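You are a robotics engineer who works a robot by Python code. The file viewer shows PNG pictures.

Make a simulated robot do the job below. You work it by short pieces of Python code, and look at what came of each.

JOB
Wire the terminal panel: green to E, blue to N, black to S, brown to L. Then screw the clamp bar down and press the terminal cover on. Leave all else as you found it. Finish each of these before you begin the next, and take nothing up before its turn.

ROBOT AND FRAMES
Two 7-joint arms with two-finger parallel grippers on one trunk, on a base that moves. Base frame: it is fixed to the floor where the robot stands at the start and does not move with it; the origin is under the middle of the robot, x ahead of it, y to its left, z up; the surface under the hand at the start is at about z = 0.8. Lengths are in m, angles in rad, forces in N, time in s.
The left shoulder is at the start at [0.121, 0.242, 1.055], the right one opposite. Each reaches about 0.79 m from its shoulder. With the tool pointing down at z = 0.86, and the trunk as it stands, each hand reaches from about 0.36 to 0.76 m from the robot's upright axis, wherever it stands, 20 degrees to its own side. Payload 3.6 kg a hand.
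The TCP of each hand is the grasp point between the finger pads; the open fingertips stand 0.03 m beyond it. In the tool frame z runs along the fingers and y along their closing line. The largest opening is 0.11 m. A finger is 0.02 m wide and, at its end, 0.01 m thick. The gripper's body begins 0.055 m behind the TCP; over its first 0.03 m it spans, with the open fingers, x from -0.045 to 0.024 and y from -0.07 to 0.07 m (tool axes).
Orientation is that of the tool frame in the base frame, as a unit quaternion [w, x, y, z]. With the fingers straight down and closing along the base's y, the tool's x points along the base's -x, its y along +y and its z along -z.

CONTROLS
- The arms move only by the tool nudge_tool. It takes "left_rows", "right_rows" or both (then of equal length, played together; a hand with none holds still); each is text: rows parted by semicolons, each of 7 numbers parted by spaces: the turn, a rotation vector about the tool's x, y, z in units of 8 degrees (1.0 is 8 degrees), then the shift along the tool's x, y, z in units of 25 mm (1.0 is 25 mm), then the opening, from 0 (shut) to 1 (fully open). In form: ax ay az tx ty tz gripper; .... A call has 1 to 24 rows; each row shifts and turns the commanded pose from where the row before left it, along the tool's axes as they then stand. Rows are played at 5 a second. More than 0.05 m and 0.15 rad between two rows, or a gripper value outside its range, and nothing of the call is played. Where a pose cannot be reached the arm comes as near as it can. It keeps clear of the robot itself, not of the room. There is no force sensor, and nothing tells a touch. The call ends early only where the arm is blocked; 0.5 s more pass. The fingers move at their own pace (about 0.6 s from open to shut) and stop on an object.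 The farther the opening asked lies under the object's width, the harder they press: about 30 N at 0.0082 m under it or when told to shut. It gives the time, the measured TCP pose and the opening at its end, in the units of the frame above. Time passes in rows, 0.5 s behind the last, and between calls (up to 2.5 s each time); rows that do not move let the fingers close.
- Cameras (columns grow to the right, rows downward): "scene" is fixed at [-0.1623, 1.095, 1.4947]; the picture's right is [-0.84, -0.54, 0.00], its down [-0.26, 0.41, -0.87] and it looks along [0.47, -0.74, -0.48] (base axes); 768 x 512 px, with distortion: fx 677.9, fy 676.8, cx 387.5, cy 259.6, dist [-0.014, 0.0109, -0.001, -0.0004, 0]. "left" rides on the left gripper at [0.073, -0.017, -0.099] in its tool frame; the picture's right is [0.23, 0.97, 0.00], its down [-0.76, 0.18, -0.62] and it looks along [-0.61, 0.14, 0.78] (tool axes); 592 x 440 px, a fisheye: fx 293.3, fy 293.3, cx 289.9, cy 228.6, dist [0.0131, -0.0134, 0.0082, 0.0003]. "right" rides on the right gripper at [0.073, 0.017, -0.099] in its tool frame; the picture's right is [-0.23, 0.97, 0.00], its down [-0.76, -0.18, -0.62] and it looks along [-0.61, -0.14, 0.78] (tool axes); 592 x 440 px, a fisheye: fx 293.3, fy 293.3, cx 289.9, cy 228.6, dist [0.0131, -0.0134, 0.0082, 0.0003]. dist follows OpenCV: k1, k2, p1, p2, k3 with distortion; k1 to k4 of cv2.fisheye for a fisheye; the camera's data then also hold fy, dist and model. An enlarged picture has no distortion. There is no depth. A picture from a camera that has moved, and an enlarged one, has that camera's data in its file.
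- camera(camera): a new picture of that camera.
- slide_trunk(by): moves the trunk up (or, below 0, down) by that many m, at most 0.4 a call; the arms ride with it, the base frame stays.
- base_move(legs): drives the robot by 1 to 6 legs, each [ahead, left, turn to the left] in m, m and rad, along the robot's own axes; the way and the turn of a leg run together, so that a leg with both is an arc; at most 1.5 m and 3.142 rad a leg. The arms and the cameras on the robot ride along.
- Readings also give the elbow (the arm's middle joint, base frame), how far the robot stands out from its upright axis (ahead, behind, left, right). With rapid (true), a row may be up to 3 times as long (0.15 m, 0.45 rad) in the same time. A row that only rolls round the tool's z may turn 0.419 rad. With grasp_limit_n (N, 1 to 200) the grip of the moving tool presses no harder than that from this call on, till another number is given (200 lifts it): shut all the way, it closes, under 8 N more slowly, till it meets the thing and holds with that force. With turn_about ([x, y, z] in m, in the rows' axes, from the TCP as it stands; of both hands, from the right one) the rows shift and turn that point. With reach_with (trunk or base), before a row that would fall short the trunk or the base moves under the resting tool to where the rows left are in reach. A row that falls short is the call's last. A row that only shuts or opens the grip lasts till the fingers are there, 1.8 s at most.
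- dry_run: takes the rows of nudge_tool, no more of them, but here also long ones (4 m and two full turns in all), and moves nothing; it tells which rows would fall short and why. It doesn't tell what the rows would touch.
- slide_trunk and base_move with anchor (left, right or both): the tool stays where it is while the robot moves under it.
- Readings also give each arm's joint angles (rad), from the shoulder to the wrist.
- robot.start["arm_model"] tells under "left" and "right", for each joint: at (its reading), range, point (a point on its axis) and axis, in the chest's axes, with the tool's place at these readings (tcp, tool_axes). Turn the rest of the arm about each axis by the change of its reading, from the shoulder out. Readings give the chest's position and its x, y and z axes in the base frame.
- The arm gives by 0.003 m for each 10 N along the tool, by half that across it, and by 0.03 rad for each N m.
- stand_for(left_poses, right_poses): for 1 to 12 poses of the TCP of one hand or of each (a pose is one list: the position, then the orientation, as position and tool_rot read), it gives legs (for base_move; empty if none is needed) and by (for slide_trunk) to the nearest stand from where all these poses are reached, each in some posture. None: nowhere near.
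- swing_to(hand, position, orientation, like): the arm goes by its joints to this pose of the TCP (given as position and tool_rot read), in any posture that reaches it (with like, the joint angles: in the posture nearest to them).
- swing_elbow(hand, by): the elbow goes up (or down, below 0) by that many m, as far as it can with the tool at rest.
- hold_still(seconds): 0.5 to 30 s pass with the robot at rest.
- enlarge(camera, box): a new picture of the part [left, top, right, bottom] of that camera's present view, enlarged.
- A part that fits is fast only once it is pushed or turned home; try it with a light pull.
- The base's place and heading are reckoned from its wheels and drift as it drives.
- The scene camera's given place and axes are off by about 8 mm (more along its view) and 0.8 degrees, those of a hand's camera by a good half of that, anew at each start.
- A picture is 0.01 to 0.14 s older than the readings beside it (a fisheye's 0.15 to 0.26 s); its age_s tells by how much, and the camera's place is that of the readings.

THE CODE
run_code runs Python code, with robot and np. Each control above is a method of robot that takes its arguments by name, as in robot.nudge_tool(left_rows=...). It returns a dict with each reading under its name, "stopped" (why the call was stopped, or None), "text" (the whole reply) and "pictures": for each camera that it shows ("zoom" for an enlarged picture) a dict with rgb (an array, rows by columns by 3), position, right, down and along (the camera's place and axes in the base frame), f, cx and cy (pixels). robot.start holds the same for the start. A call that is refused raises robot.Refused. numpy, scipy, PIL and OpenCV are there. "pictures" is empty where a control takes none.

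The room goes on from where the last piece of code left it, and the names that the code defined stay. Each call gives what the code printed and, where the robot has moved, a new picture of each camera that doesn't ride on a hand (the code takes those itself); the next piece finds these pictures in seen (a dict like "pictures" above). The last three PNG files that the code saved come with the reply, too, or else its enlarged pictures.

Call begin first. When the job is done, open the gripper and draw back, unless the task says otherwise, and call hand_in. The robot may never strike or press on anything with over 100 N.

Request:
begin()

```text
The code runs in /workdir/runs/start0.
time_s: 0.0
left_position: [0.3816, 0.3092, 0.9924]
left_tool_rot: [0.0, 0.0, 1.0, 0.0]
left_opening: 0.1099
left_joint angles: [2.044, 1.299, -1.272, 2.307, 2.861, -2.409, 1.993]
left_elbow: [0.227, 0.5352, 1.0857]
right_position: [0.464, -0.1215, 0.9963]
right_tool_rot: [-0.001, 0.001, 1.0, 0.0]
right_opening: 0.1098
right_joint angles: [2.391, 0.593, -1.772, 1.95, -1.702, 1.834, -2.421]
right_elbow: [0.3594, -0.3915, 1.1905]
trunk travel left (down, up): [-0.174, 0.589]
robot x, y, heading: [0.0002, 0.0001, -0.002]
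stands out: [0.522, 0.282, 0.603, 0.458]
chest position: [0.1014, -0.0013, 1.0611]
chest axes: [[0.9591, 0.0, -0.283], [0.0, 1.0, -0.0001], [0.283, 0.0001, 0.9591]]
at 0 s; pictures: scene
```

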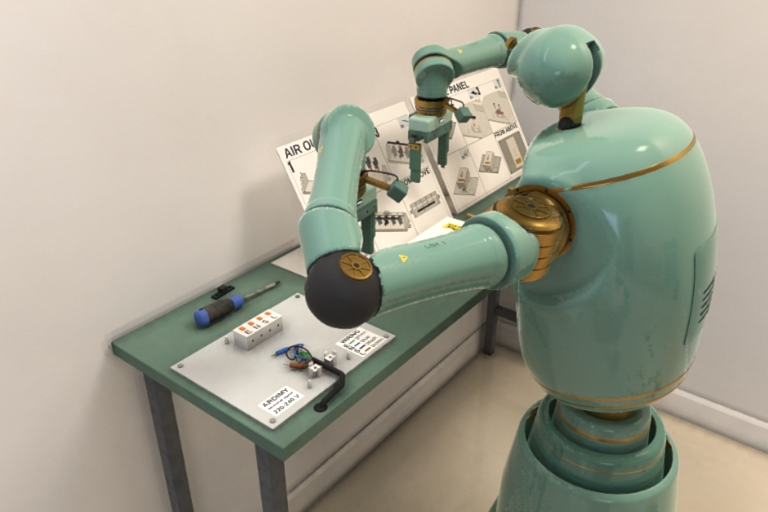

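```python
from PIL import Image
import cv2, json
def save(p, name):
    Image.fromarray(p['rgb']).save(name)
for c in ['left','right']:
    r = robot.camera(camera=c)
    print(r['text'])
    p = r['pictures'][c]
    print({k:v for k,v in p.items() if k!='rgb'})
    save(p, c+'.png')
r = robot.enlarge(camera='scene', box=[150,260,410,440])
save(r['pictures']['zoom'],'z.png')
print(robot.start.keys())
print(robot.start['arm_model'])
```

```text
taken
{'position': array([0.3079, 0.2913, 1.0916]), 'right': array([-2.287e-01,  9.735e-01,  4.000e-04]), 'down': array([0.7616, 0.1786, 0.623 ]), 'along': array([ 0.6065,  0.1428, -0.7822]), 'f': 293.3, 'cx': 289.9, 'cy': 228.6, 'fy': 293.3, 'dist': array([ 0.0131, -0.0134,  0.0082,  0.0003]), 'model': 'fisheye', 'age_s': 0.225}
taken
{'position': array([ 0.3897, -0.1055,  1.0936]), 'right': array([2.275e-01, 9.738e-01, 6.000e-04]), 'down': array([ 0.7626, -0.1786,  0.6217]), 'along': array([ 0.6054, -0.141 , -0.7833]), 'f': 293.3, 'cx': 289.9, 'cy': 228.6, 'fy': 293.3, 'dist': array([ 0.0131, -0.0134,  0.0082,  0.0003]), 'model': 'fisheye', 'age_s': 0.187}
dict_keys(['stopped', 'text', 'time_s', 'left_position', 'left_tool_rot', 'left_opening', 'left_joint angles', 'left_elbow', 'right_position', 'right_tool_rot', 'right_opening', 'right_joint angles', 'right_elbow', 'trunk travel left (down, up)', 'robot x, y, heading', 'stands out', 'chest position', 'chest axes', 'pictures', 'arm_model'])
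{'left': {'at': [2.04413, 1.29818, -1.27165, 2.3075, 2.8599, -2.40873, 1.99404], 'range': [[-1.15192, 2.96706], [-0.40143, 2.56563], [-2.56563, 2.56563], [0.03491, 2.51327], [-2.86234, 2.86234], [-2.86234, 2.86234], [-3.00197, 3.00197]], 'point': [[0.0193, 0.1736, 0.0001], [0.0193, 0.2416, 0.0001], [0.0417, 0.3318, 0.0117], [0.114, 0.5346, 0.0584], [0.1644, 0.4731, 0.1134], [0.2322, 0.3091, 0.1962], [0.2478, 0.3091, 0.1434]], 'axis': [[0.0, -1.0, -0.0001], [-0.4565, -0.0001, 0.8897], [-0.2396, -0.963, -0.123], [0.6887, -0.0793, -0.7207], [-0.3459, 0.8377, -0.4227], [-0.8992, 0.3549, 0.2558], [-0.2833, 0.0003, 0.959]], 'slides': [False, False, False, False, False, False, False], 'tcp': [0.286, 0.309, 0.014], 'tool_axes': [[-0.959, -0.0011, -0.2833], [-0.001, 1.0, -0.0006], [0.2833, -0.0003, -0.959]]}, 'right': {'at': [2.39145, 0.59411, -1.77099, 1.95023, -1.701, 1.83347, -2.42095], 'range': [[-1.15192, 2.96706], [-0.40143, 2.56563], [-2.56563, 2.56563], [0.03491, 2.51327], [-2.86234, 2.86234], [-2.86234, 2.86234], [-3.00197, 3.00197]], 'point': [[0.0193, -0.1738, 0.0001], [0.0193, -0.2418, 0.0001], [0.0721, -0.2942, 0.0569], [0.2106, -0.3928, 0.1971], [0.2567, -0.3106, 0.2185], [0.3102, -0.1222, 0.2229], [0.3257, -0.1222, 0.1702]], 'axis': [[0.0, -1.0, -0.0001], [0.732, 0.0001, -0.6813], [0.5645, -0.5598, 0.6065], [-0.6416, 0.1647, 0.7492], [0.2733, 0.9617, 0.0226], [-0.4066, 0.6507, -0.6413], [0.2826, -0.0001, -0.9592]], 'slides': [False, False, False, False, False, False, False], 'tcp': [0.3639, -0.1223, 0.0407], 'tool_axes': [[-0.9592, 0.0003, -0.2826], [0.0003, 1.0, -0.0001], [0.2826, -0.0001, -0.9592]]}}
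at 3 s; pictures: left.png, right.png, z.png
```

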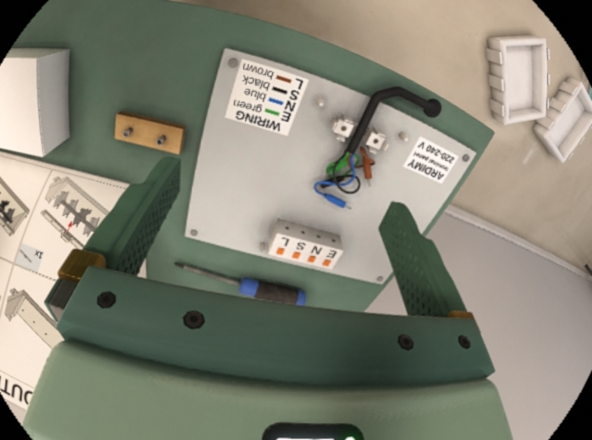

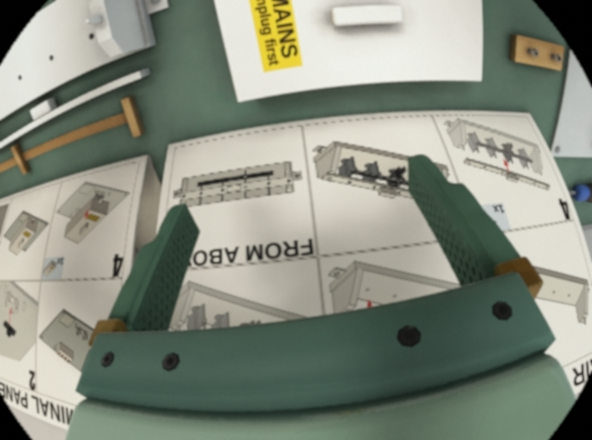

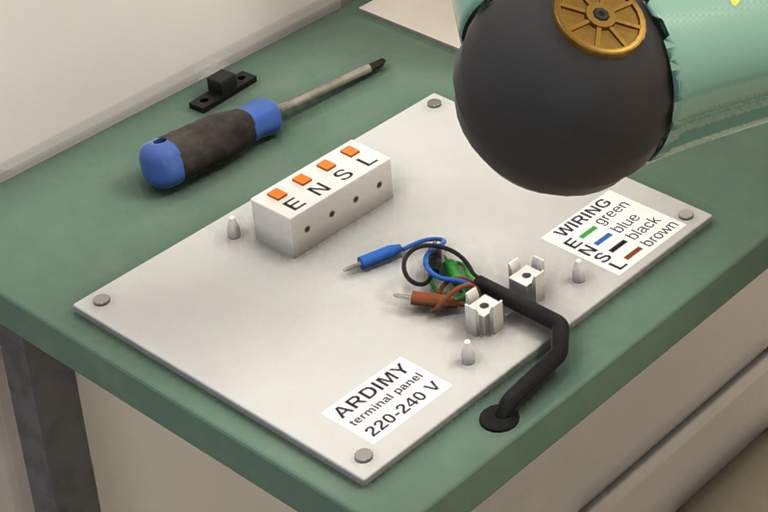

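```python
r = robot.enlarge(camera='left', box=[290,100,410,220])
p=r['pictures']['zoom']; print({k:(v if k!='rgb' else v.shape) for k,v in p.items()})
save(p,'z1.png')
r = robot.enlarge(camera='scene', box=[260,330,360,400])
p=r['pictures']['zoom']; print({k:(v if k!='rgb' else v.shape) for k,v in p.items()})
save(p,'z2.png')
r = robot.enlarge(camera='left', box=[0,30,220,200])
save(r['pictures']['zoom'],'z3.png')
```

```text
{'position': array([0.3079, 0.2913, 1.0916]), 'right': array([-2.288e-01,  9.735e-01,  4.000e-04]), 'down': array([0.7616, 0.1787, 0.623 ]), 'along': array([ 0.6064,  0.1428, -0.7822]), 'f': 1264.4, 'cx': 1.8, 'cy': 629.1, 'age_s': 0.245, 'rgb': (592, 592, 3)}
{'position': array([-0.1623,  1.095 ,  1.4947]), 'right': array([-0.8422, -0.5392,  0.    ]), 'down': array([-0.2611,  0.4079, -0.8749]), 'along': array([ 0.4717, -0.7368, -0.4843]), 'f': 4938.0, 'cx': 949.2, 'cy': -513.9, 'age_s': 0.021, 'rgb': (512, 768, 3)}
at 6 s; pictures: z1.png, z2.png, z3.png
```

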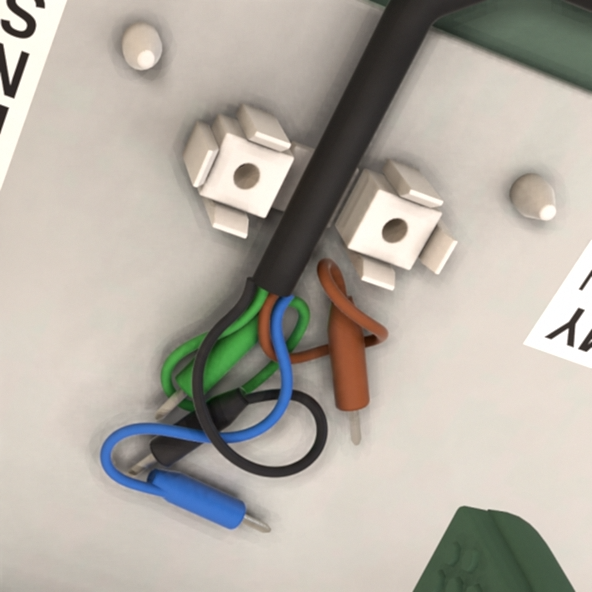

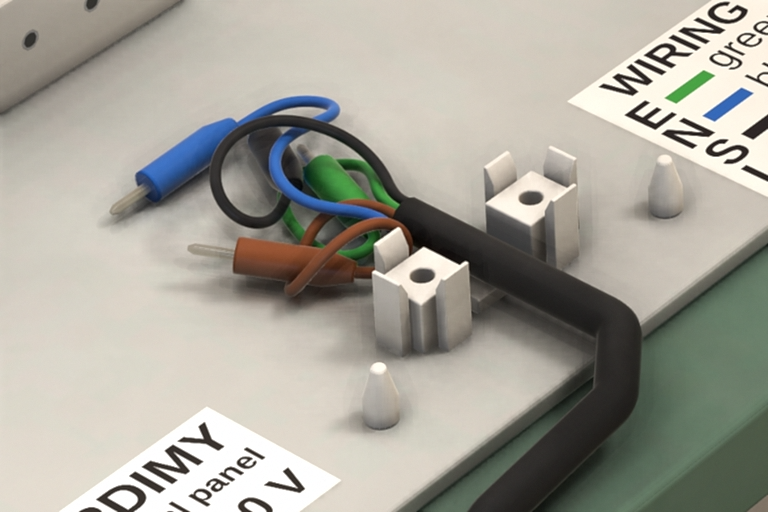

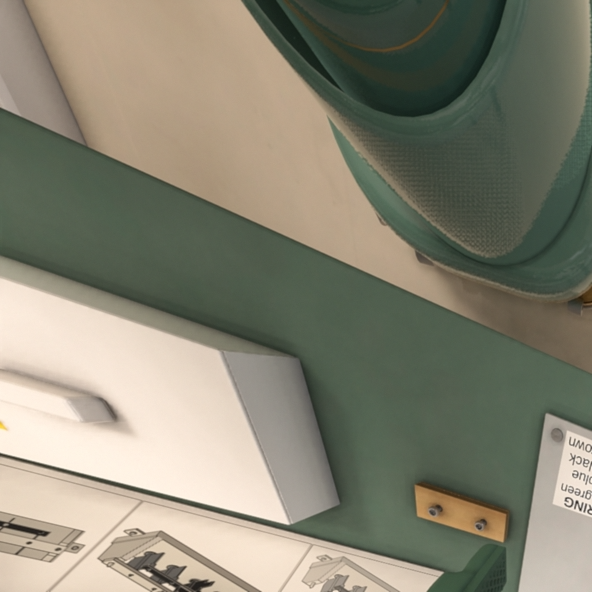

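```python
r = robot.enlarge(camera='scene', box=[410,55,560,215])
save(r['pictures']['zoom'],'z1.png')
r = robot.enlarge(camera='right', box=[0,130,200,400])
Image.fromarray(r['pictures']['zoom']['rgb'][::-1,::-1]).save('z2.png')
r = robot.enlarge(camera='right', box=[0,0,330,200])
Image.fromarray(r['pictures']['zoom']['rgb'][::-1,::-1]).save('z3.png')
```

```text
at 9 s; pictures: z1.png, z2.png, z3.png
```

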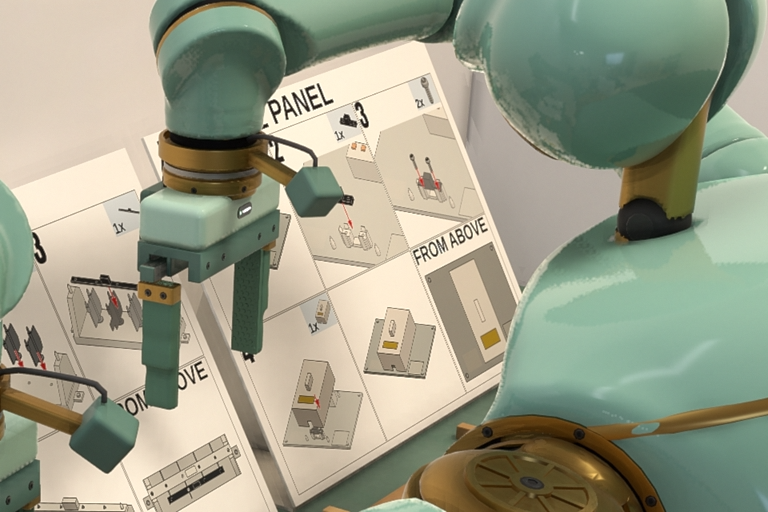

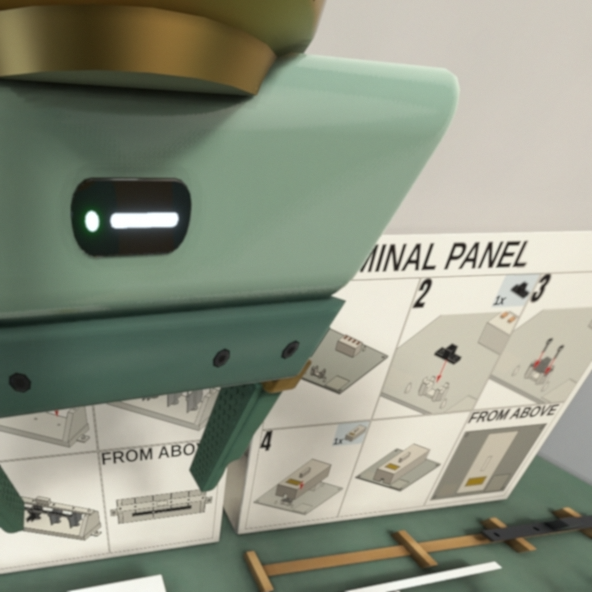

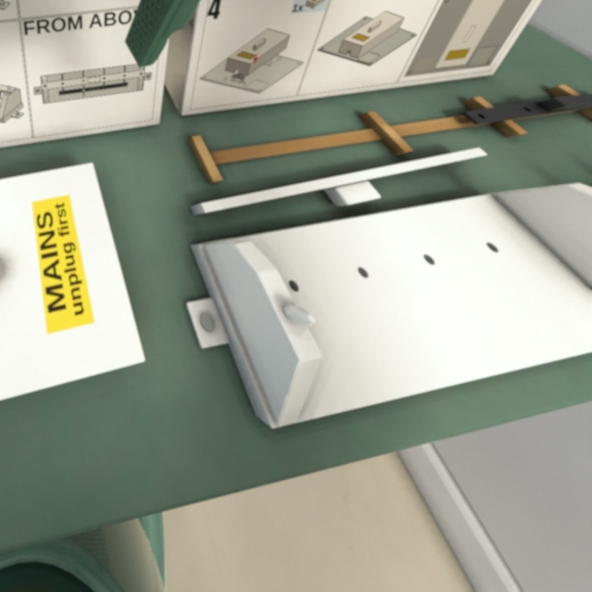

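```python
r = robot.enlarge(camera='scene', box=[465,70,525,125])
save(r['pictures']['zoom'],'z1.png')
r = robot.enlarge(camera='scene', box=[445,120,530,200])
save(r['pictures']['zoom'],'z2.png')
r = robot.enlarge(camera='scene', box=[195,275,285,330])
save(r['pictures']['zoom'],'z3.png')
```

```text
at 12 s; pictures: z1.png, z2.png, z3.png
```

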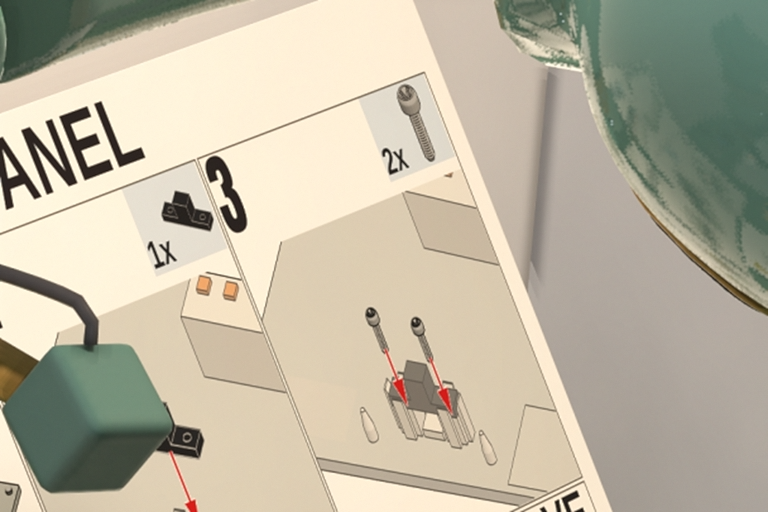

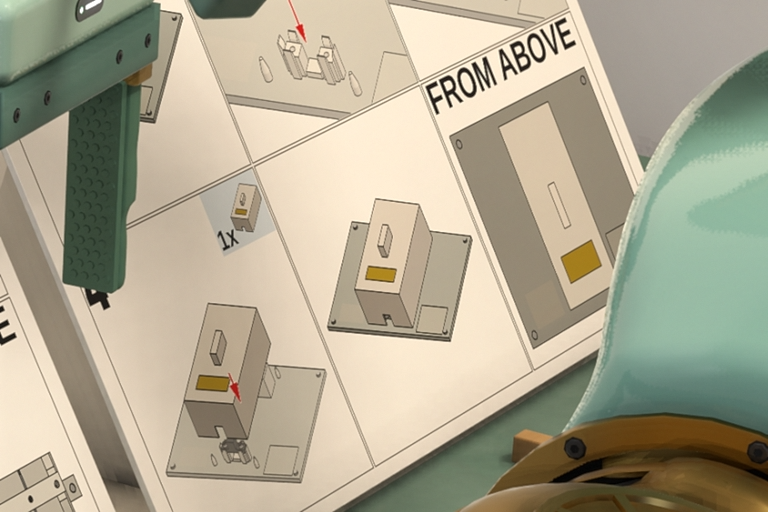

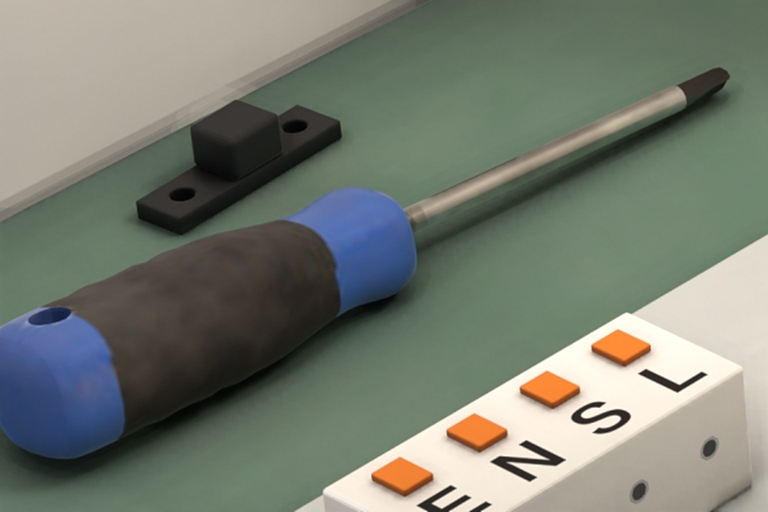

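```python
import numpy as np, cv2, pickle
from scipy.spatial.transform import Rotation as Rot, Slerp
from scipy.optimize import least_squares
from PIL import Image, ImageDraw
np.set_printoptions(precision=4, suppress=True, linewidth=150)
def q2R(q): return Rot.from_quat([q[1],q[2],q[3],q[0]]).as_matrix()
def R2q(R):
    q=Rot.from_matrix(R).as_quat(); return [q[3],q[0],q[1],q[2]]
def Rz(a): return Rot.from_euler('z',a,degrees=True).as_matrix()
def Ry(a): return Rot.from_euler('y',a,degrees=True).as_matrix()
def Rx(a): return Rot.from_euler('x',a,degrees=True).as_matrix()
RD=np.diag([-1.,1,-1])
def camR(p):
    M=np.array([p['right'],p['down'],p['along']]).T
    U,S,Vt=np.linalg.svd(M); return U@Vt
def ray(p,uv):
    u,v=uv
    f=p['f']; fy=p.get('fy',f)
    K=np.array([[f,0,p['cx']],[0,fy,p['cy']],[0,0,1.]])
    if p.get('model')=='fisheye':
        xy=cv2.fisheye.undistortPoints(np.array([[[u,v]]],float),K,np.array(p['dist'],float))[0,0]
    elif 'dist' in p:
        xy=cv2.undistortPoints(np.array([[[u,v]]],float),K,np.array(p['dist'],float))[0,0]
    else: xy=[(u-p['cx'])/f,(v-p['cy'])/fy]
    d=camR(p)@np.array([xy[0],xy[1],1.]); return np.array(p['position'],float), d/np.linalg.norm(d)
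def proj(p,X):
    X=np.atleast_2d(np.array(X,float)); c=(X-p['position'])@camR(p)
    f=p['f']; fy=p.get('fy',f)
    if p.get('model')=='fisheye':
        rr=np.hypot(c[:,0],c[:,1]); th=np.arctan2(rr,c[:,2]); k=p['dist']
        td=th*(1+k[0]*th**2+k[1]*th**4+k[2]*th**6+k[3]*th**8)
        xy=c[:,:2]*(td/np.maximum(rr,1e-9))[:,None]
    else: xy=c[:,:2]/c[:,2:]
    o=xy*[f,fy]+[p['cx'],p['cy']]
    return o[0] if len(o)==1 else o
def onz(p,uv,z):
    o,d=ray(p,uv); return o+d*(z-o[2])/d[2]
def tri(obs):
    A=np.zeros((3,3)); b=np.zeros(3); L=[]
    for p,uv in obs:
        o,d=ray(p,uv); M=np.eye(3)-np.outer(d,d); A+=M; b+=M@o; L.append((o,M))
    X=np.linalg.solve(A,b); return X,np.array([np.linalg.norm(M@(X-o)) for o,M in L])
sc=robot.start['pictures']['scene']
L0=robot.camera(camera='left')['pictures']['left']
for n,a,b in [('c_far_left',(180,366),(379,279)),('c_near_left',(273,421),(465,158)),('c_near_right',(386,336),(233,63)),('c_far_right',(298,296),(194,233))]:
    print(n,tri([(sc,a),(L0,b)]))
r=robot.hold_still(seconds=0.5); print(r['text'])
```

```text
c_far_left (array([0.6217, 0.5158, 0.7822]), array([0.0032, 0.0032]))
c_near_left (array([0.3894, 0.5382, 0.79  ]), array([0.0076, 0.0076]))
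c_near_right (array([0.3641, 0.2507, 0.7865]), array([0.0145, 0.0145]))
c_far_right (array([0.6119, 0.2129, 0.7631]), array([0.0062, 0.0062]))
time_s: 15.3
left_position: [0.3816, 0.3092, 0.9924]
left_tool_rot: [0.0, 0.0, 1.0, 0.0]
left_opening: 0.1099
left_joint angles: [2.044, 1.299, -1.272, 2.307, 2.861, -2.409, 1.993]
left_elbow: [0.227, 0.5352, 1.0857]
right_position: [0.464, -0.1215, 0.9963]
right_tool_rot: [-0.001, 0.001, 1.0, 0.0]
right_opening: 0.1098
right_joint angles: [2.391, 0.593, -1.772, 1.95, -1.702, 1.834, -2.421]
right_elbow: [0.3594, -0.3915, 1.1905]
trunk travel left (down, up): [-0.174, 0.589]
robot x, y, heading: [0.0002, 0.0001, -0.002]
stands out: [0.522, 0.282, 0.603, 0.458]
chest position: [0.1014, -0.0013, 1.0611]
chest axes: [[0.9591, 0.0, -0.283], [0.0, 1.0, -0.0001], [0.283, 0.0001, 0.9591]]
at 15 s; pictures: scene
```

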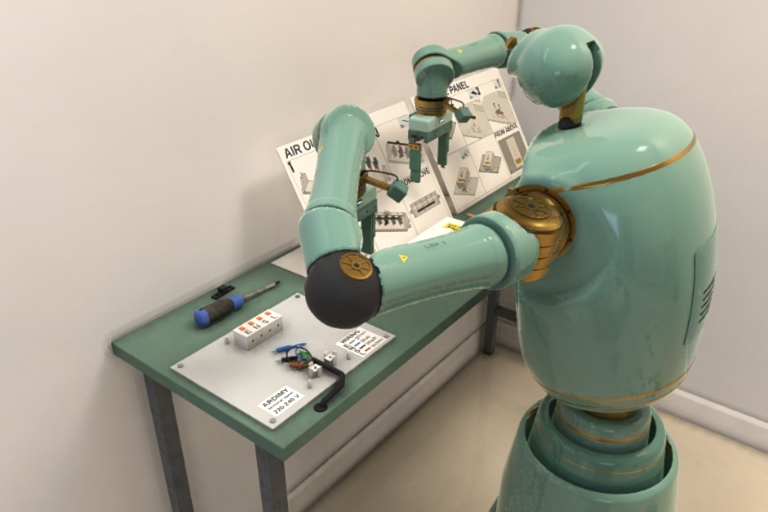

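```python
for uv in [(490,40),(545,40),(548,115),(497,125),(535,125),(565,160),(575,80)]:
    print(uv,onz(L0,uv,0.05))
for n,uv in dict(screwA=(128,131),screwB=(161,139),blockE=(329,265),blockL=(280,252),postR=(343,128),postL=(377,141),tip=(176,264),butt=(304,297),tablecorner=(494,133),edge=(400,45),edge2=(300,8)).items():
    print(n,onz(L0,uv,0.8))
for n,uv in dict(bar=(222,293),tip=(280,284),butt=(198,319),corner=(282,451),corner2=(112,346)).items():
    print(n,onz(sc,uv,0.8))
R0=robot.camera(camera='right')['pictures']['right']
for n,uv in dict(cov1=(238,100),cov2=(481,80),h1=(333,12),h2=(402,12)).items():
    print(n,onz(R0,uv,0.85))
r = robot.enlarge(camera='left', box=[290,100,410,220]); save(r['pictures']['zoom'],'z1.png')
r = robot.enlarge(camera='left', box=[100,90,200,190]); save(r['pictures']['zoom'],'z2.png')
```

```text
(490, 40) [0.0625 1.0058 0.05  ]
(545, 40) [-0.0908  1.2768  0.05  ]
(548, 115) [0.1957 1.4825 0.05  ]
(497, 125) [0.3676 1.2083 0.05  ]
(535, 125) [0.2746 1.4286 0.05  ]
(565, 160) [0.3357 1.7848 0.05  ]
(575, 80) [-0.0401  1.5632  0.05  ]
screwA [0.4387 0.1346 0.8   ]
screwB [0.4432 0.1768 0.8   ]
blockE [0.5859 0.4141 0.8   ]
blockL [0.5767 0.3407 0.8   ]
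postR [0.3914 0.3677 0.8   ]
postL [0.3951 0.4083 0.8   ]
tip [0.6387 0.1943 0.8   ]
butt [0.6647 0.3984 0.8   ]
tablecorner [0.3354 0.5493 0.8   ]
edge [0.2896 0.3961 0.8   ]
edge2 [0.2841 0.2952 0.8   ]
bar [0.7128 0.3248 0.8   ]
tip [0.6401 0.2378 0.8   ]
butt [0.6848 0.4141 0.8   ]
corner [0.3396 0.5854 0.8   ]
corner2 [0.7477 0.5533 0.8   ]
cov1 [ 0.4352 -0.1603  0.85  ]
cov2 [0.4501 0.0584 0.85  ]
h1 [ 0.3808 -0.0696  0.85  ]
h2 [ 0.3867 -0.0143  0.85  ]
at 18 s; pictures: z1.png, z2.png
```

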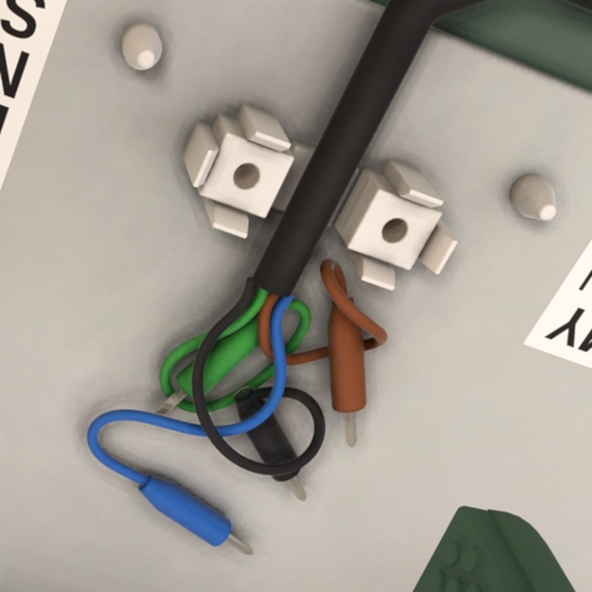

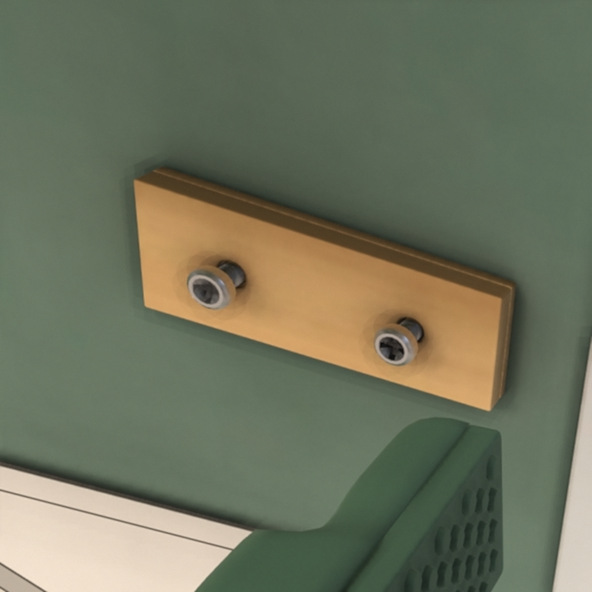

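```python
r=robot.base_move(legs=[[0,0.27,0]]); print(r['text'])
for c in ['left','right']:
    p=robot.camera(camera=c)['pictures'][c]; save(p,c+'.png')
```

```text
time_s: 23.1
left_position: [0.3804, 0.5799, 0.9918]
left_tool_rot: [-0.001, 0.0, 1.0, -0.001]
left_opening: 0.1099
left_joint angles: [2.046, 1.299, -1.272, 2.307, 2.861, -2.41, 1.993]
left_elbow: [0.2252, 0.8026, 1.0867]
right_position: [0.4644, 0.148, 0.9961]
right_tool_rot: [-0.001, 0.001, 1.0, -0.001]
right_opening: 0.1098
right_joint angles: [2.391, 0.593, -1.772, 1.95, -1.702, 1.833, -2.421]
right_elbow: [0.3583, -0.1222, 1.1889]
trunk travel left (down, up): [-0.174, 0.589]
robot x, y, heading: [-0.0024, 0.2699, -0.002]
stands out: [0.523, 0.282, 0.603, 0.457]
chest position: [0.1012, 0.2697, 1.0613]
chest axes: [[0.9591, 0.0003, -0.283], [-0.0005, 1.0, -0.0007], [0.283, 0.0008, 0.9591]]
at 23 s; pictures: scene, left.png, right.png
```

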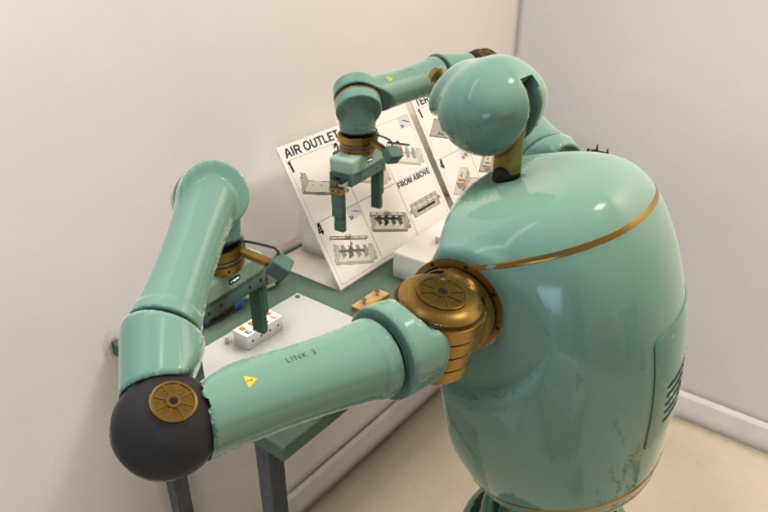

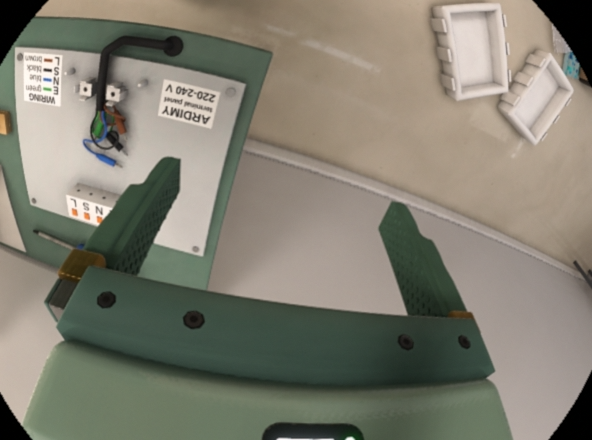

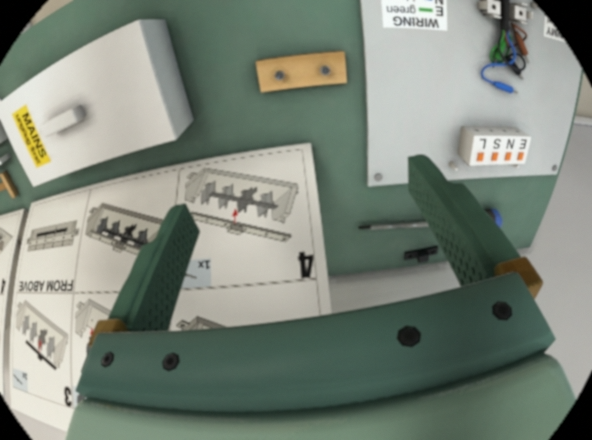

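```python
ST={}; CMD={}; GR={'left':1.0,'right':1.0}
def upd(r):
    for k,v in r.items():
        if k not in('pictures',): ST[k]=v
    return r
def pose(h): return np.array(ST[h+'_position'],float), q2R(ST[h+'_tool_rot'])
def sync(h=None):
    for k in ([h] if h else ['left','right']): CMD[k]=pose(k)
upd(r); sync()
def mkrows(h,wps,lin=0.04,ang=0.13,start=None,g0=None):
    # wps: list of (p,R,g[,n])
    p,R=start if start is not None else CMD[h]; g=GR[h] if g0 is None else g0; rows=[]; poses=[]
    for w in wps:
        p1=p if w[0] is None else np.array(w[0],float); R1=R if w[1] is None else w[1]; g1=g if w[2] is None else w[2]
        rv=Rot.from_matrix(R.T@R1).as_rotvec()
        n=max(1,int(np.ceil(max(np.linalg.norm(p1-p)/lin,np.linalg.norm(rv)/ang)-1e-9)))
        if len(w)>3: n=max(n,w[3])
        dp=(p1-p)/n; dR=Rot.from_rotvec(rv/n).as_matrix()
        for i in range(n):
            t=R.T@dp
            rows.append(list(np.degrees(rv/n)/8)+list(t/0.025)+[g1])
            p=p+dp; R=R@dR; poses.append((p.copy(),R.copy(),g1))
        g=g1
    return rows,poses
def txt(rows): return '; '.join(' '.join('%.5f'%x for x in r) for r in rows)
def rep(h):
    p,R=pose(h); pc,Rc=CMD[h]
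    print(h,'p',p,'err_mm',np.round((p-pc)*1e3,2),'rot_err_deg',np.round(np.degrees(Rot.from_matrix(R@Rc.T).as_rotvec()),2),'open',ST[h+'_opening'],'t',ST['time_s'])
def path(h,wps,lin=0.04,ang=0.13,quiet=False,**kw):
    rows,poses=mkrows(h,wps,lin,ang)
    for i in range(0,len(rows),24):
        r=upd(robot.nudge_tool(**{h+'_rows':txt(rows[i:i+24])},**kw))
        j=min(len(rows),i+24)-1
        CMD[h]=poses[j][:2]; GR[h]=poses[j][2]
        if r['stopped']:
            print('STOPPED',r['stopped']); rep(h); sync(h); return False
    if not quiet: rep(h)
    return True
def go(h,p=None,R=None,g=None,**kw): return path(h,[(p,R,g)],**kw)
def dry(h,wps,lin=0.04,ang=0.13):
    rows,poses=mkrows(h,wps,10,3.0)
    r=robot.dry_run(**{h+'_rows':txt(rows)}); print(r['text'][:700]); return r
dry('left',[([0.47,0.40,0.96],RD,1)])
go('left',[0.47,0.40,0.96],RD)
print(ST['text'])
save(robot.camera(camera='left')['pictures']['left'],'left.png')
```

```text
every row is in reach
left p [0.4673 0.3989 0.9637] err_mm [-2.7 -1.1  3.7] rot_err_deg [-0.    0.11 -0.  ] open 0.1099 t 28.0
time_s: 28.0
left_position: [0.4673, 0.3989, 0.9637]
left_tool_rot: [-0.001, 0.0, 1.0, 0.0]
left_opening: 0.1099
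left_joint angles: [1.97, 0.623, -1.367, 1.983, 2.559, -2.225, 2.183]
left_elbow: [0.3886, 0.671, 1.0873]
right_position: [0.4626, 0.1471, 0.9949]
right_tool_rot: [-0.001, 0.001, 1.0, 0.0]
right_opening: 0.1098
right_joint angles: [2.396, 0.595, -1.768, 1.95, -1.698, 1.838, -2.423]
right_elbow: [0.3626, -0.1238, 1.1883]
left joints allow a turn about the tool's z of: [5.585, -1.745]
trunk travel left (down, up): [-0.174, 0.589]
robot x, y, heading: [-0.0024, 0.2695, -0.002]
stands out: [0.528, 0.282, 0.466, 0.458]
chest position: [0.103, 0.2703, 1.0595]
chest axes: [[0.9584, 0.0002, -0.2853], [-0.0003, 1.0, -0.0001], [0.2853, 0.0002, 0.9584]]
at 28 s; pictures: scene, left.png
```

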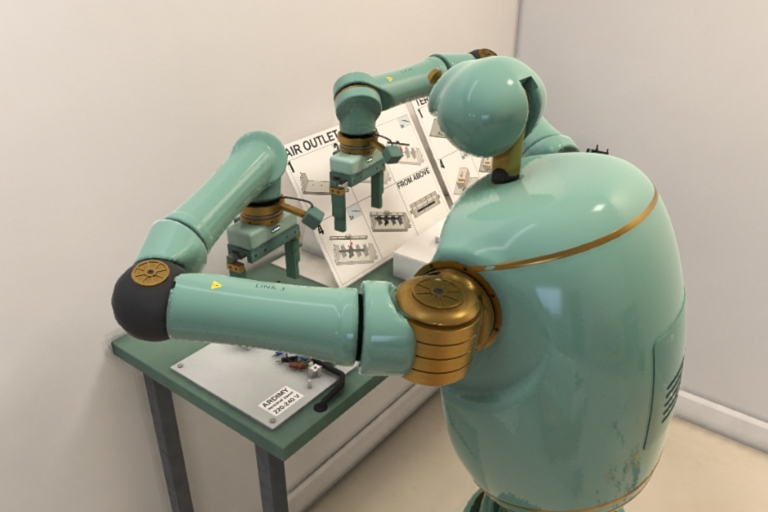

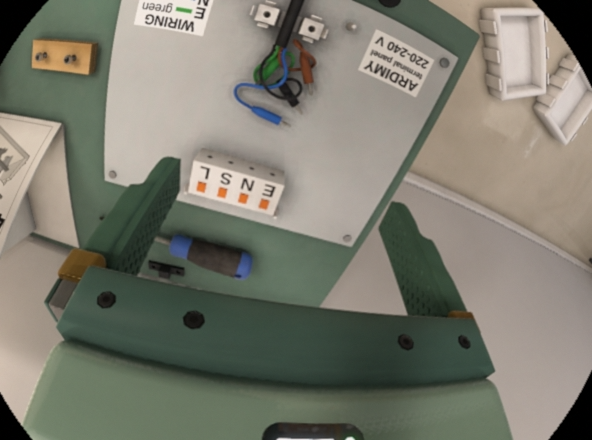

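```python
upd(robot.hold_still(seconds=1.0)); rep('left'); rep('right')
go('left'); go('left')
go('left',[0.47,0.40,0.95]); upd(robot.hold_still(seconds=1.0)); rep('left')
go('left',[0.46,0.40,0.95]); upd(robot.hold_still(seconds=1.0)); rep('left')
go('left',[0.46,0.39,0.95]); upd(robot.hold_still(seconds=1.0)); rep('left')
```

```text
left p [0.4674 0.3989 0.9637] err_mm [-2.6 -1.1  3.7] rot_err_deg [-0.    0.11 -0.  ] open 0.1099 t 31.7
right p [0.4626 0.147  0.9949] err_mm [-1.8 -1.  -1.2] rot_err_deg [ 0.11 -0.   -0.  ] open 0.1098 t 31.7
left p [0.4674 0.3989 0.9637] err_mm [-2.6 -1.1  3.7] rot_err_deg [-0.    0.11 -0.  ] open 0.1099 t 32.0
left p [0.4674 0.3989 0.9637] err_mm [-2.6 -1.1  3.7] rot_err_deg [-0.    0.11 -0.  ] open 0.1099 t 32.3
left p [0.4691 0.4009 0.9539] err_mm [-0.9  0.9  3.9] rot_err_deg [-0.    0.11 -0.  ] open 0.1099 t 33.0
left p [0.4683 0.3996 0.9542] err_mm [-1.7 -0.4  4.2] rot_err_deg [-0.    0.11 -0.  ] open 0.1099 t 34.0
left p [0.4589 0.4001 0.9527] err_mm [-1.1  0.1  2.7] rot_err_deg [-0.  0. -0.] open 0.1099 t 34.6
left p [0.4592 0.4001 0.9525] err_mm [-0.8  0.1  2.5] rot_err_deg [-0.    0.11 -0.  ] open 0.1099 t 35.7
left p [0.4589 0.3892 0.9511] err_mm [-1.1 -0.8  1.1] rot_err_deg [-0.  0. -0.] open 0.1099 t 36.4
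left p [0.4588 0.3891 0.9511] err_mm [-1.2 -0.9  1.1] rot_err_deg [-0.    0.11 -0.  ] open 0.1099 t 37.4
at 37 s; pictures: scene
```

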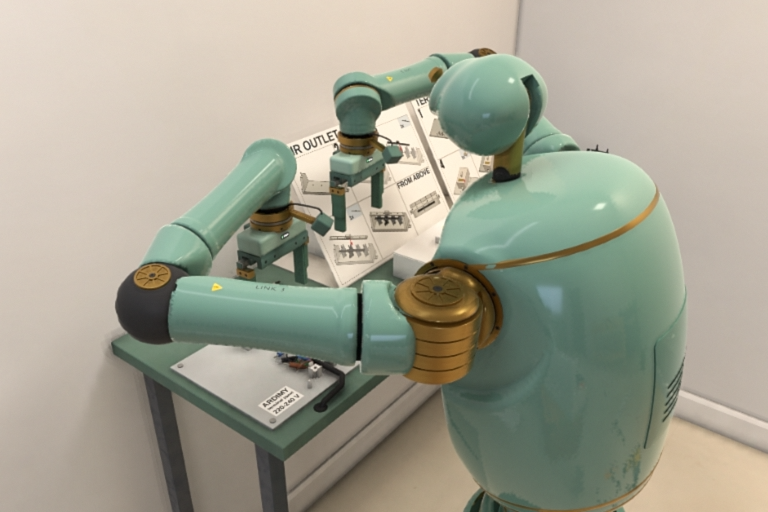

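```python
MOUNT={'left':(np.zeros(3),np.zeros(3)),'right':(np.zeros(3),np.zeros(3))}  # (dpos, drot) in nominal camera frame
def fix(p,cam,base):
    # apply mount correction; base = nominal camera rotation of the un-zoomed camera
    dp,dr=MOUNT[cam]; q=dict(p); Rb=base
    W=Rb@Rot.from_rotvec(dr).as_matrix()@Rb.T
    M=W@camR(p); q['right'],q['down'],q['along']=M.T; q['position']=np.array(p['position'])+Rb@dp
    q['raw']={k:v for k,v in p.items() if k!='rgb'}; q['base']=Rb; q['cam']=cam
    return q
LAST={}
def shot(cam):
    p=robot.camera(camera=cam)['pictures'][cam]
    q=fix(p,cam,camR(p)); LAST[cam]=q; return q
def zoombox(cam,box):
    p=robot.enlarge(camera=cam,box=[int(round(b)) for b in box])['pictures']['zoom']
    return fix(p,cam,LAST[cam]['base'])
def zoom(cam,X,half=50,fresh=True):
    if fresh: shot(cam)
    u,v=proj(LAST[cam],X)
    u=np.clip(u,half,592-half); v=np.clip(v,half,440-half)
    return zoombox(cam,[u-half,v-half,u+half,v+half])
def ortho(p,c,half=0.04,res=0.0001,grid=0.01,ret=False):
    n=int(round(2*half/res)); i=(np.arange(n)-(n-1)/2)*res
    Y,X=np.meshgrid(c[1]-i,c[0]-i)
    uv=proj(p,np.stack([X.ravel(),Y.ravel(),np.full(X.size,c[2])],1)).reshape(n,n,2).astype(np.float32)
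    im=cv2.remap(p['rgb'],uv[...,0],uv[...,1],cv2.INTER_CUBIC)
    if grid:
        im=Image.fromarray(im); d=ImageDraw.Draw(im)
        for x in np.arange(np.ceil((c[0]-half)/grid),np.floor((c[0]+half)/grid)+1)*grid:
            v=(c[0]-x)/res+(n-1)/2; d.text((2,v-5),'%.0f'%(x*1e3),fill=(255,0,0))
            for y in np.arange(np.ceil((c[1]-half)/grid),np.floor((c[1]+half)/grid)+1)*grid:
                u=(c[1]-y)/res+(n-1)/2; d.line([u-2,v,u+2,v],fill=(255,0,0)); d.line([u,v-2,u,v+2],fill=(255,0,0))
        for y in np.arange(np.ceil((c[1]-half)/grid),np.floor((c[1]+half)/grid)+1)*grid:
            u=(c[1]-y)/res+(n-1)/2; d.text((u-8,2),'%.0f'%(y*1e3),fill=(255,0,0))
        im=np.array(im)
    return im
def out(ims,name):
    if not isinstance(ims,list): ims=[ims]
    ims=[i['rgb'] if isinstance(i,dict) else i for i in ims]
    H=max(i.shape[0] for i in ims)
    Image.fromarray(np.hstack([np.pad(i,((0,H-i.shape[0]),(0,0),(0,0))) for i in ims])).save(name)
go('left',[0.42,0.39,0.95],RD); robot.hold_still(seconds=0.5)
A=shot('left'); Az=zoom('left',[0.47,0.38,0.79],150)
go('left',[0.42,0.33,0.95],RD); robot.hold_still(seconds=0.5)
B=shot('left'); Bz=zoom('left',[0.47,0.38,0.79],150)
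out([Az,Bz],'a.png')
out(ortho(A,[0.5,0.38,0.79],0.2,0.0004,0.05),'b.png')
```

```text
left p [0.4175 0.3896 0.9513] err_mm [-2.5 -0.4  1.3] rot_err_deg [-0.   -0.11  0.  ] open 0.1099 t 40.7
left p [0.4186 0.3296 0.9517] err_mm [-1.4 -0.4  1.7] rot_err_deg [ 0.11  0.11 -0.  ] open 0.1099 t 42.3
at 43 s; pictures: scene, a.png, b.png
```

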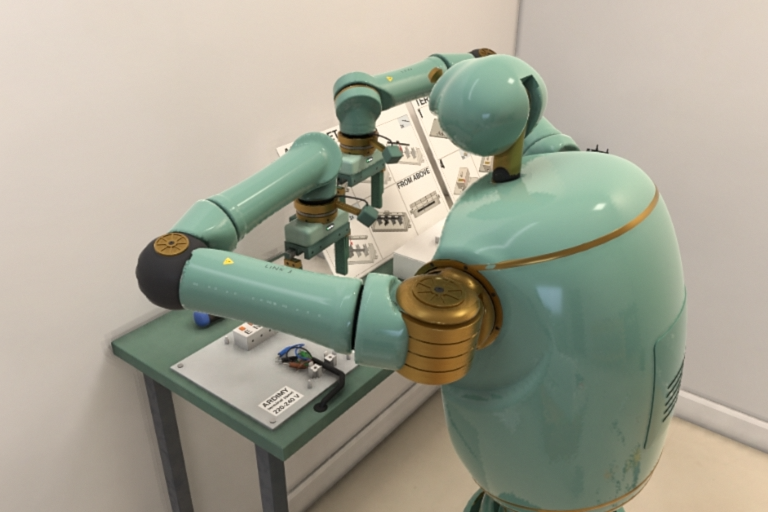

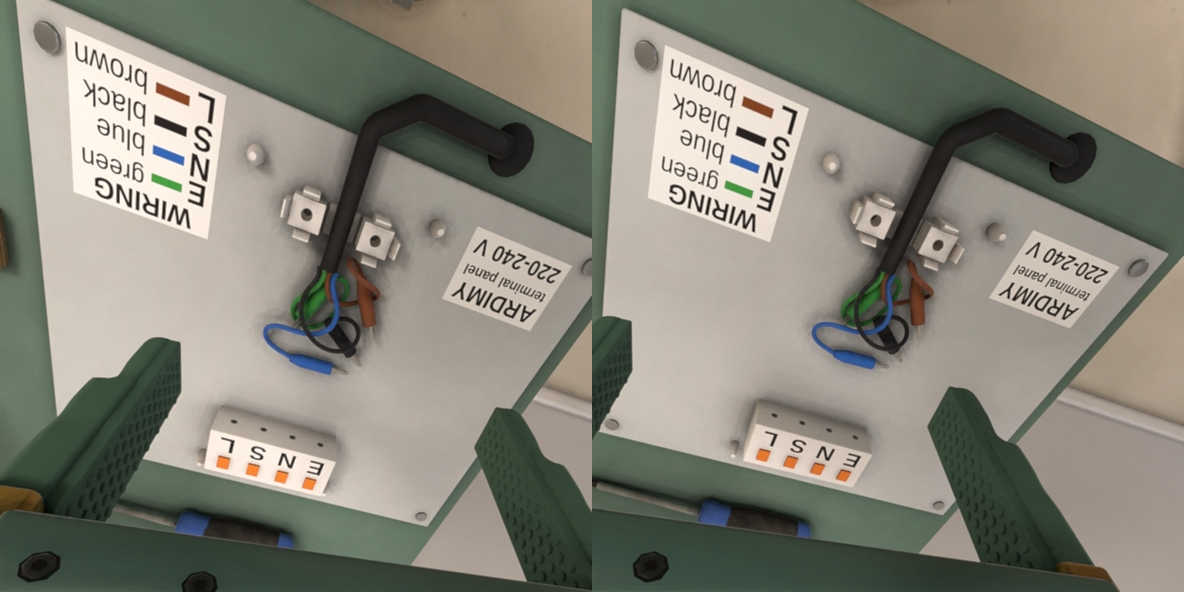

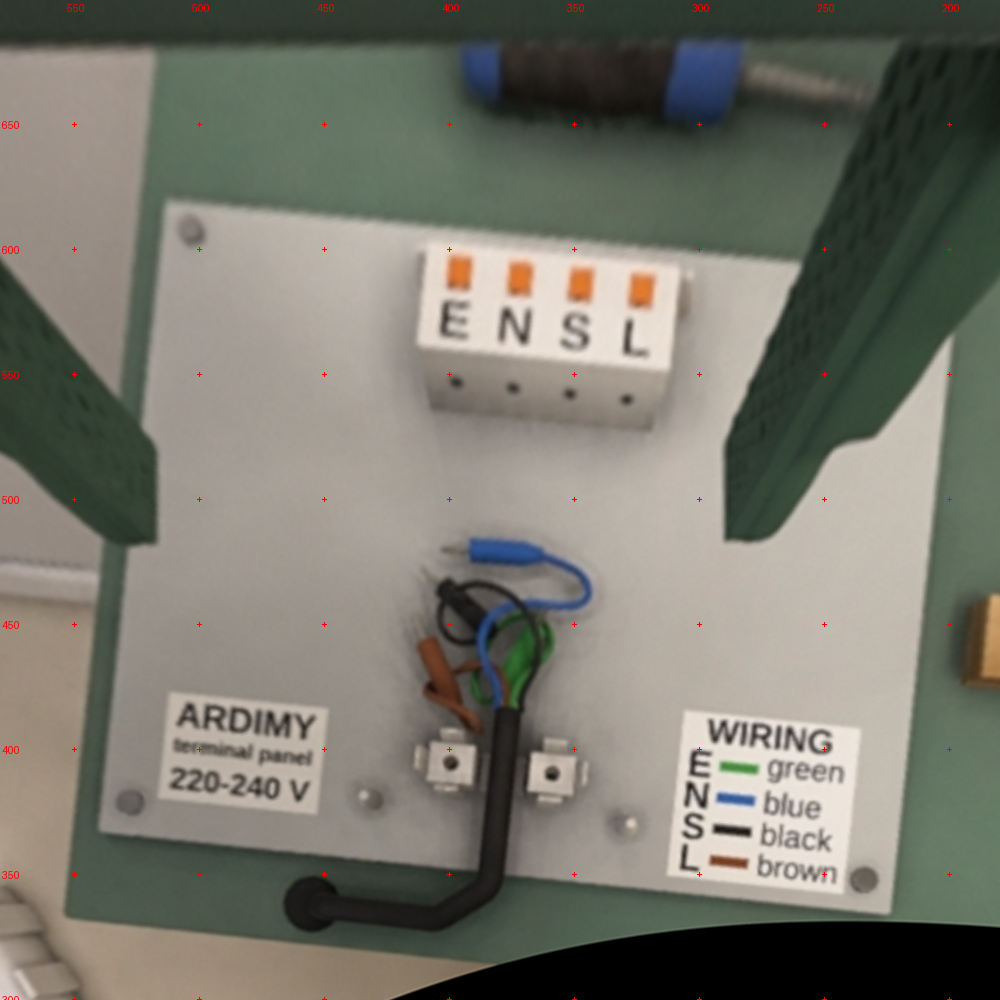

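```python
def pt(o,c,half,res,uv):
    n=int(round(2*half/res)); return np.array([c[0]-(uv[1]-(n-1)/2)*res, c[1]-(uv[0]-(n-1)/2)*res, c[2]])
FE={}
for n,a,b in [('W',(150,130),(728-592,140)),('A',(502,279),(1056-592,279)),('pR',(306,214),(875-592,219)),('pL',(375,241),(938-592,245)),('E',(311,483),(844-592,475)),('L',(223,461),(764-592,454)),('cFL',(421,516),(938-592,506)),('cNR',(48,38),(646-592,56))]:
    X,e=tri([(Az,a),(Bz,b)]); FE[n]=X; print(n,X,e)
views=[]
def calview(cam):
    robot.hold_still(seconds=0.5)
    s=shot(cam); v={'cam':cam,'full':s,'z':{}}
    for n,X in FE.items():
        u=proj(s,X)
        if 30<u[0]<562 and 20<u[1]<330 and np.hypot(u[0]-290,u[1]-228)<300:
            v['z'][n]=zoom(cam,X,50,fresh=False)
    views.append(v); return v
calview('left')
for p,R in [([0.42,0.40,0.95],RD),([0.42,0.36,0.92],Rz(35)@RD),([0.42,0.40,0.93],Rz(-35)@RD)]:
    go('left',p,R); calview('left')
out([v['full'] for v in views[1:]],'a.png')
```

```text
W [0.3701 0.2849 0.8104] [0. 0.]
A [0.3903 0.4658 0.825 ] [0.0004 0.0004]
pR [0.3842 0.361  0.8259] [0.0002 0.0002]
pL [0.3881 0.3961 0.8264] [0. 0.]
E [0.5444 0.3935 0.839 ] [0. 0.]
L [0.5323 0.334  0.8451] [0.0002 0.0002]
cFL [0.5885 0.4943 0.8102] [0.0004 0.0004]
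cNR [0.3483 0.2482 0.8155] [0.0001 0.0001]
left p [0.4195 0.4003 0.9517] err_mm [-0.5  0.3  1.7] rot_err_deg [-0.23 -0.    0.11] open 0.1099 t 47.5
left p [0.4182 0.3595 0.9206] err_mm [-1.8 -0.5  0.6] rot_err_deg [ 0.11  0.03 -0.09] open 0.1099 t 50.1
left p [0.4201 0.399  0.9325] err_mm [ 0.1 -1.   2.5] rot_err_deg [-0.11  0.03 -0.02] open 0.1099 t 53.6
at 55 s; pictures: scene, a.png
```

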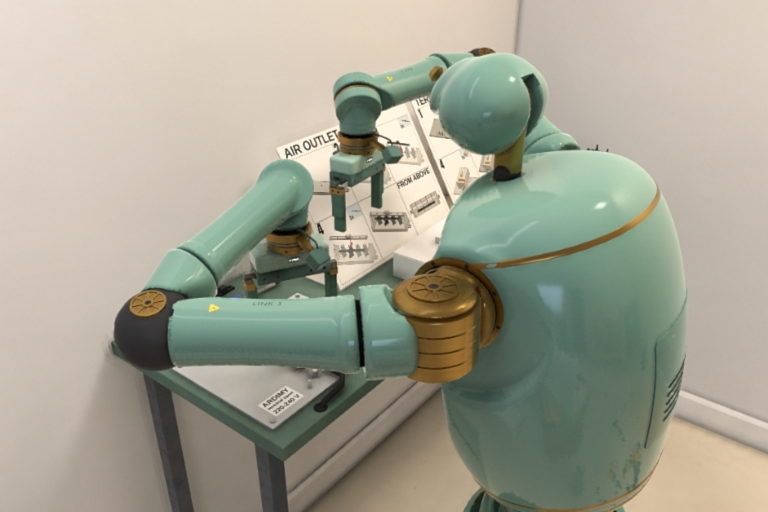

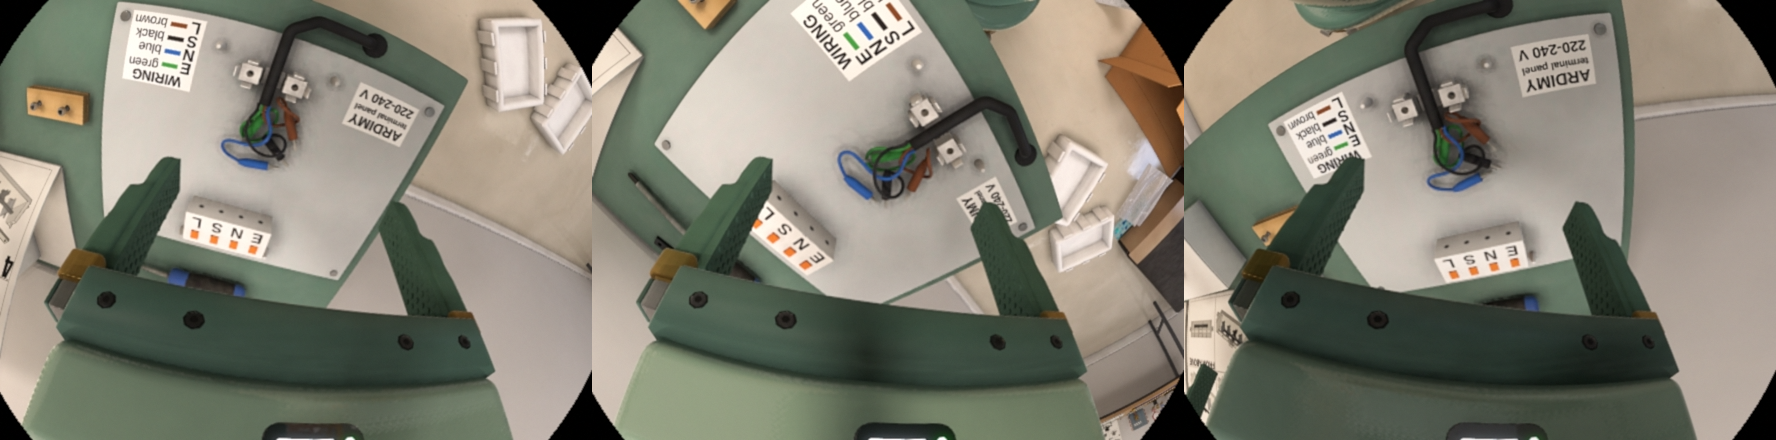

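```python
for p,R in [([0.46,0.38,0.93],Ry(25)@RD),([0.44,0.38,0.90],RD),([0.40,0.38,0.93],Ry(-20)@RD),([0.44,0.42,0.93],Rx(-22)@RD),([0.44,0.34,0.93],Rx(20)@RD),([0.46,0.40,0.95],Rz(-80)@RD),([0.43,0.39,1.0],RD)]:
    if not go('left',p,R): break
    calview('left')
go('left',[0.42,0.60,1.0],RD)
sync('right')
for p,R in [([0.42,0.30,0.97],RD),([0.42,0.37,0.95],RD),([0.42,0.35,0.92],Rz(35)@RD),([0.46,0.35,0.95],Rz(80)@RD),([0.42,0.38,0.93],Rz(-25)@RD),([0.46,0.36,0.93],Ry(25)@RD),([0.44,0.37,0.90],RD),([0.40,0.36,0.93],Ry(-20)@RD),([0.44,0.33,0.93],Rx(22)@RD),([0.43,0.35,1.0],RD)]:
    if not go('right',p,R): break
    calview('right')
go('right',[0.42,0.15,1.0],RD)
print(len(views))
```

```text
left p [0.4609 0.3798 0.9309] err_mm [ 0.9 -0.2  0.9] rot_err_deg [ 0.3  -0.18  0.29] open 0.1099 t 59.0
left p [0.4398 0.3791 0.9019] err_mm [-0.2 -0.9  1.9] rot_err_deg [-0.23 -0.    0.11] open 0.1099 t 61.3
left p [0.4006 0.3796 0.9318] err_mm [ 0.6 -0.4  1.8] rot_err_deg [-0.27 -0.15  0.19] open 0.1099 t 63.4
left p [0.4401 0.419  0.9319] err_mm [ 0.1 -1.   1.9] rot_err_deg [0.21 0.38 0.16] open 0.1099 t 65.7
left p [0.4385 0.3398 0.9327] err_mm [-1.5 -0.2  2.7] rot_err_deg [ 0.28 -0.   -0.  ] open 0.1099 t 68.4
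left p [0.4586 0.3998 0.9517] err_mm [-1.4 -0.2  1.7] rot_err_deg [-0.01  0.16 -0.02] open 0.1099 t 72.3
left p [0.4313 0.3902 1.002 ] err_mm [1.3 0.2 2. ] rot_err_deg [0.23 0.   0.34] open 0.1099 t 76.1
left p [0.4193 0.5981 1.0006] err_mm [-0.7 -1.9  0.6] rot_err_deg [-0.11 -0.11  0.23] open 0.1099 t 78.8
right p [0.4178 0.3004 0.9712] err_mm [-2.2  0.4  1.2] rot_err_deg [-0.23  0.11  0.  ] open 0.1098 t 80.3
right p [0.4202 0.3695 0.9521] err_mm [ 0.2 -0.5  2.1] rot_err_deg [0.   0.11 0.11] open 0.1098 t 82.9
right p [0.4183 0.352  0.9214] err_mm [-1.7  2.   1.4] rot_err_deg [-0.07  0.22  0.02] open 0.1098 t 85.4
right p [0.4374 0.3483 0.9349] err_mm [-22.6  -1.7 -15.1] rot_err_deg [  0.06  -0.25 -25.23] open 0.1098 t 87.8
right p [0.4114 0.3944 0.9141] err_mm [ -8.6  14.4 -15.9] rot_err_deg [  0.06  -0.25 -25.31] open 0.1098 t 92.3
right p [0.4395 0.3595 0.915 ] err_mm [-20.5  -0.5 -15. ] rot_err_deg [  0.51   0.11 -25.44] open 0.1098 t 94.9
right p [0.4266 0.3768 0.8859] err_mm [-13.4   6.8 -14.1] rot_err_deg [  0.58  -0.23 -25.29] open 0.1098 t 97.4
right p [0.3838 0.3854 0.9156] err_mm [-16.2  25.4 -14.4] rot_err_deg [  0.2   -0.18 -25.07] open 0.1098 t 99.7
right p [0.4076 0.3406 0.9164] err_mm [-32.4  10.6 -13.6] rot_err_deg [ -0.02  -0.25 -25.35] open 0.1098 t 102.2
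right p [0.4079 0.3623 0.9849] err_mm [-22.1  12.3 -15.1] rot_err_deg [  0.12  -0.12 -25.07] open 0.1098 t 104.6
right p [0.3147 0.1882 0.9845] err_mm [-105.3   38.2  -15.5] rot_err_deg [  0.23  -0.35 -25.18] open 0.1098 t 107.4
21
at 107 s; pictures: scene, 264_zoom.png, 265_zoom.png, 266_zoom.png
```

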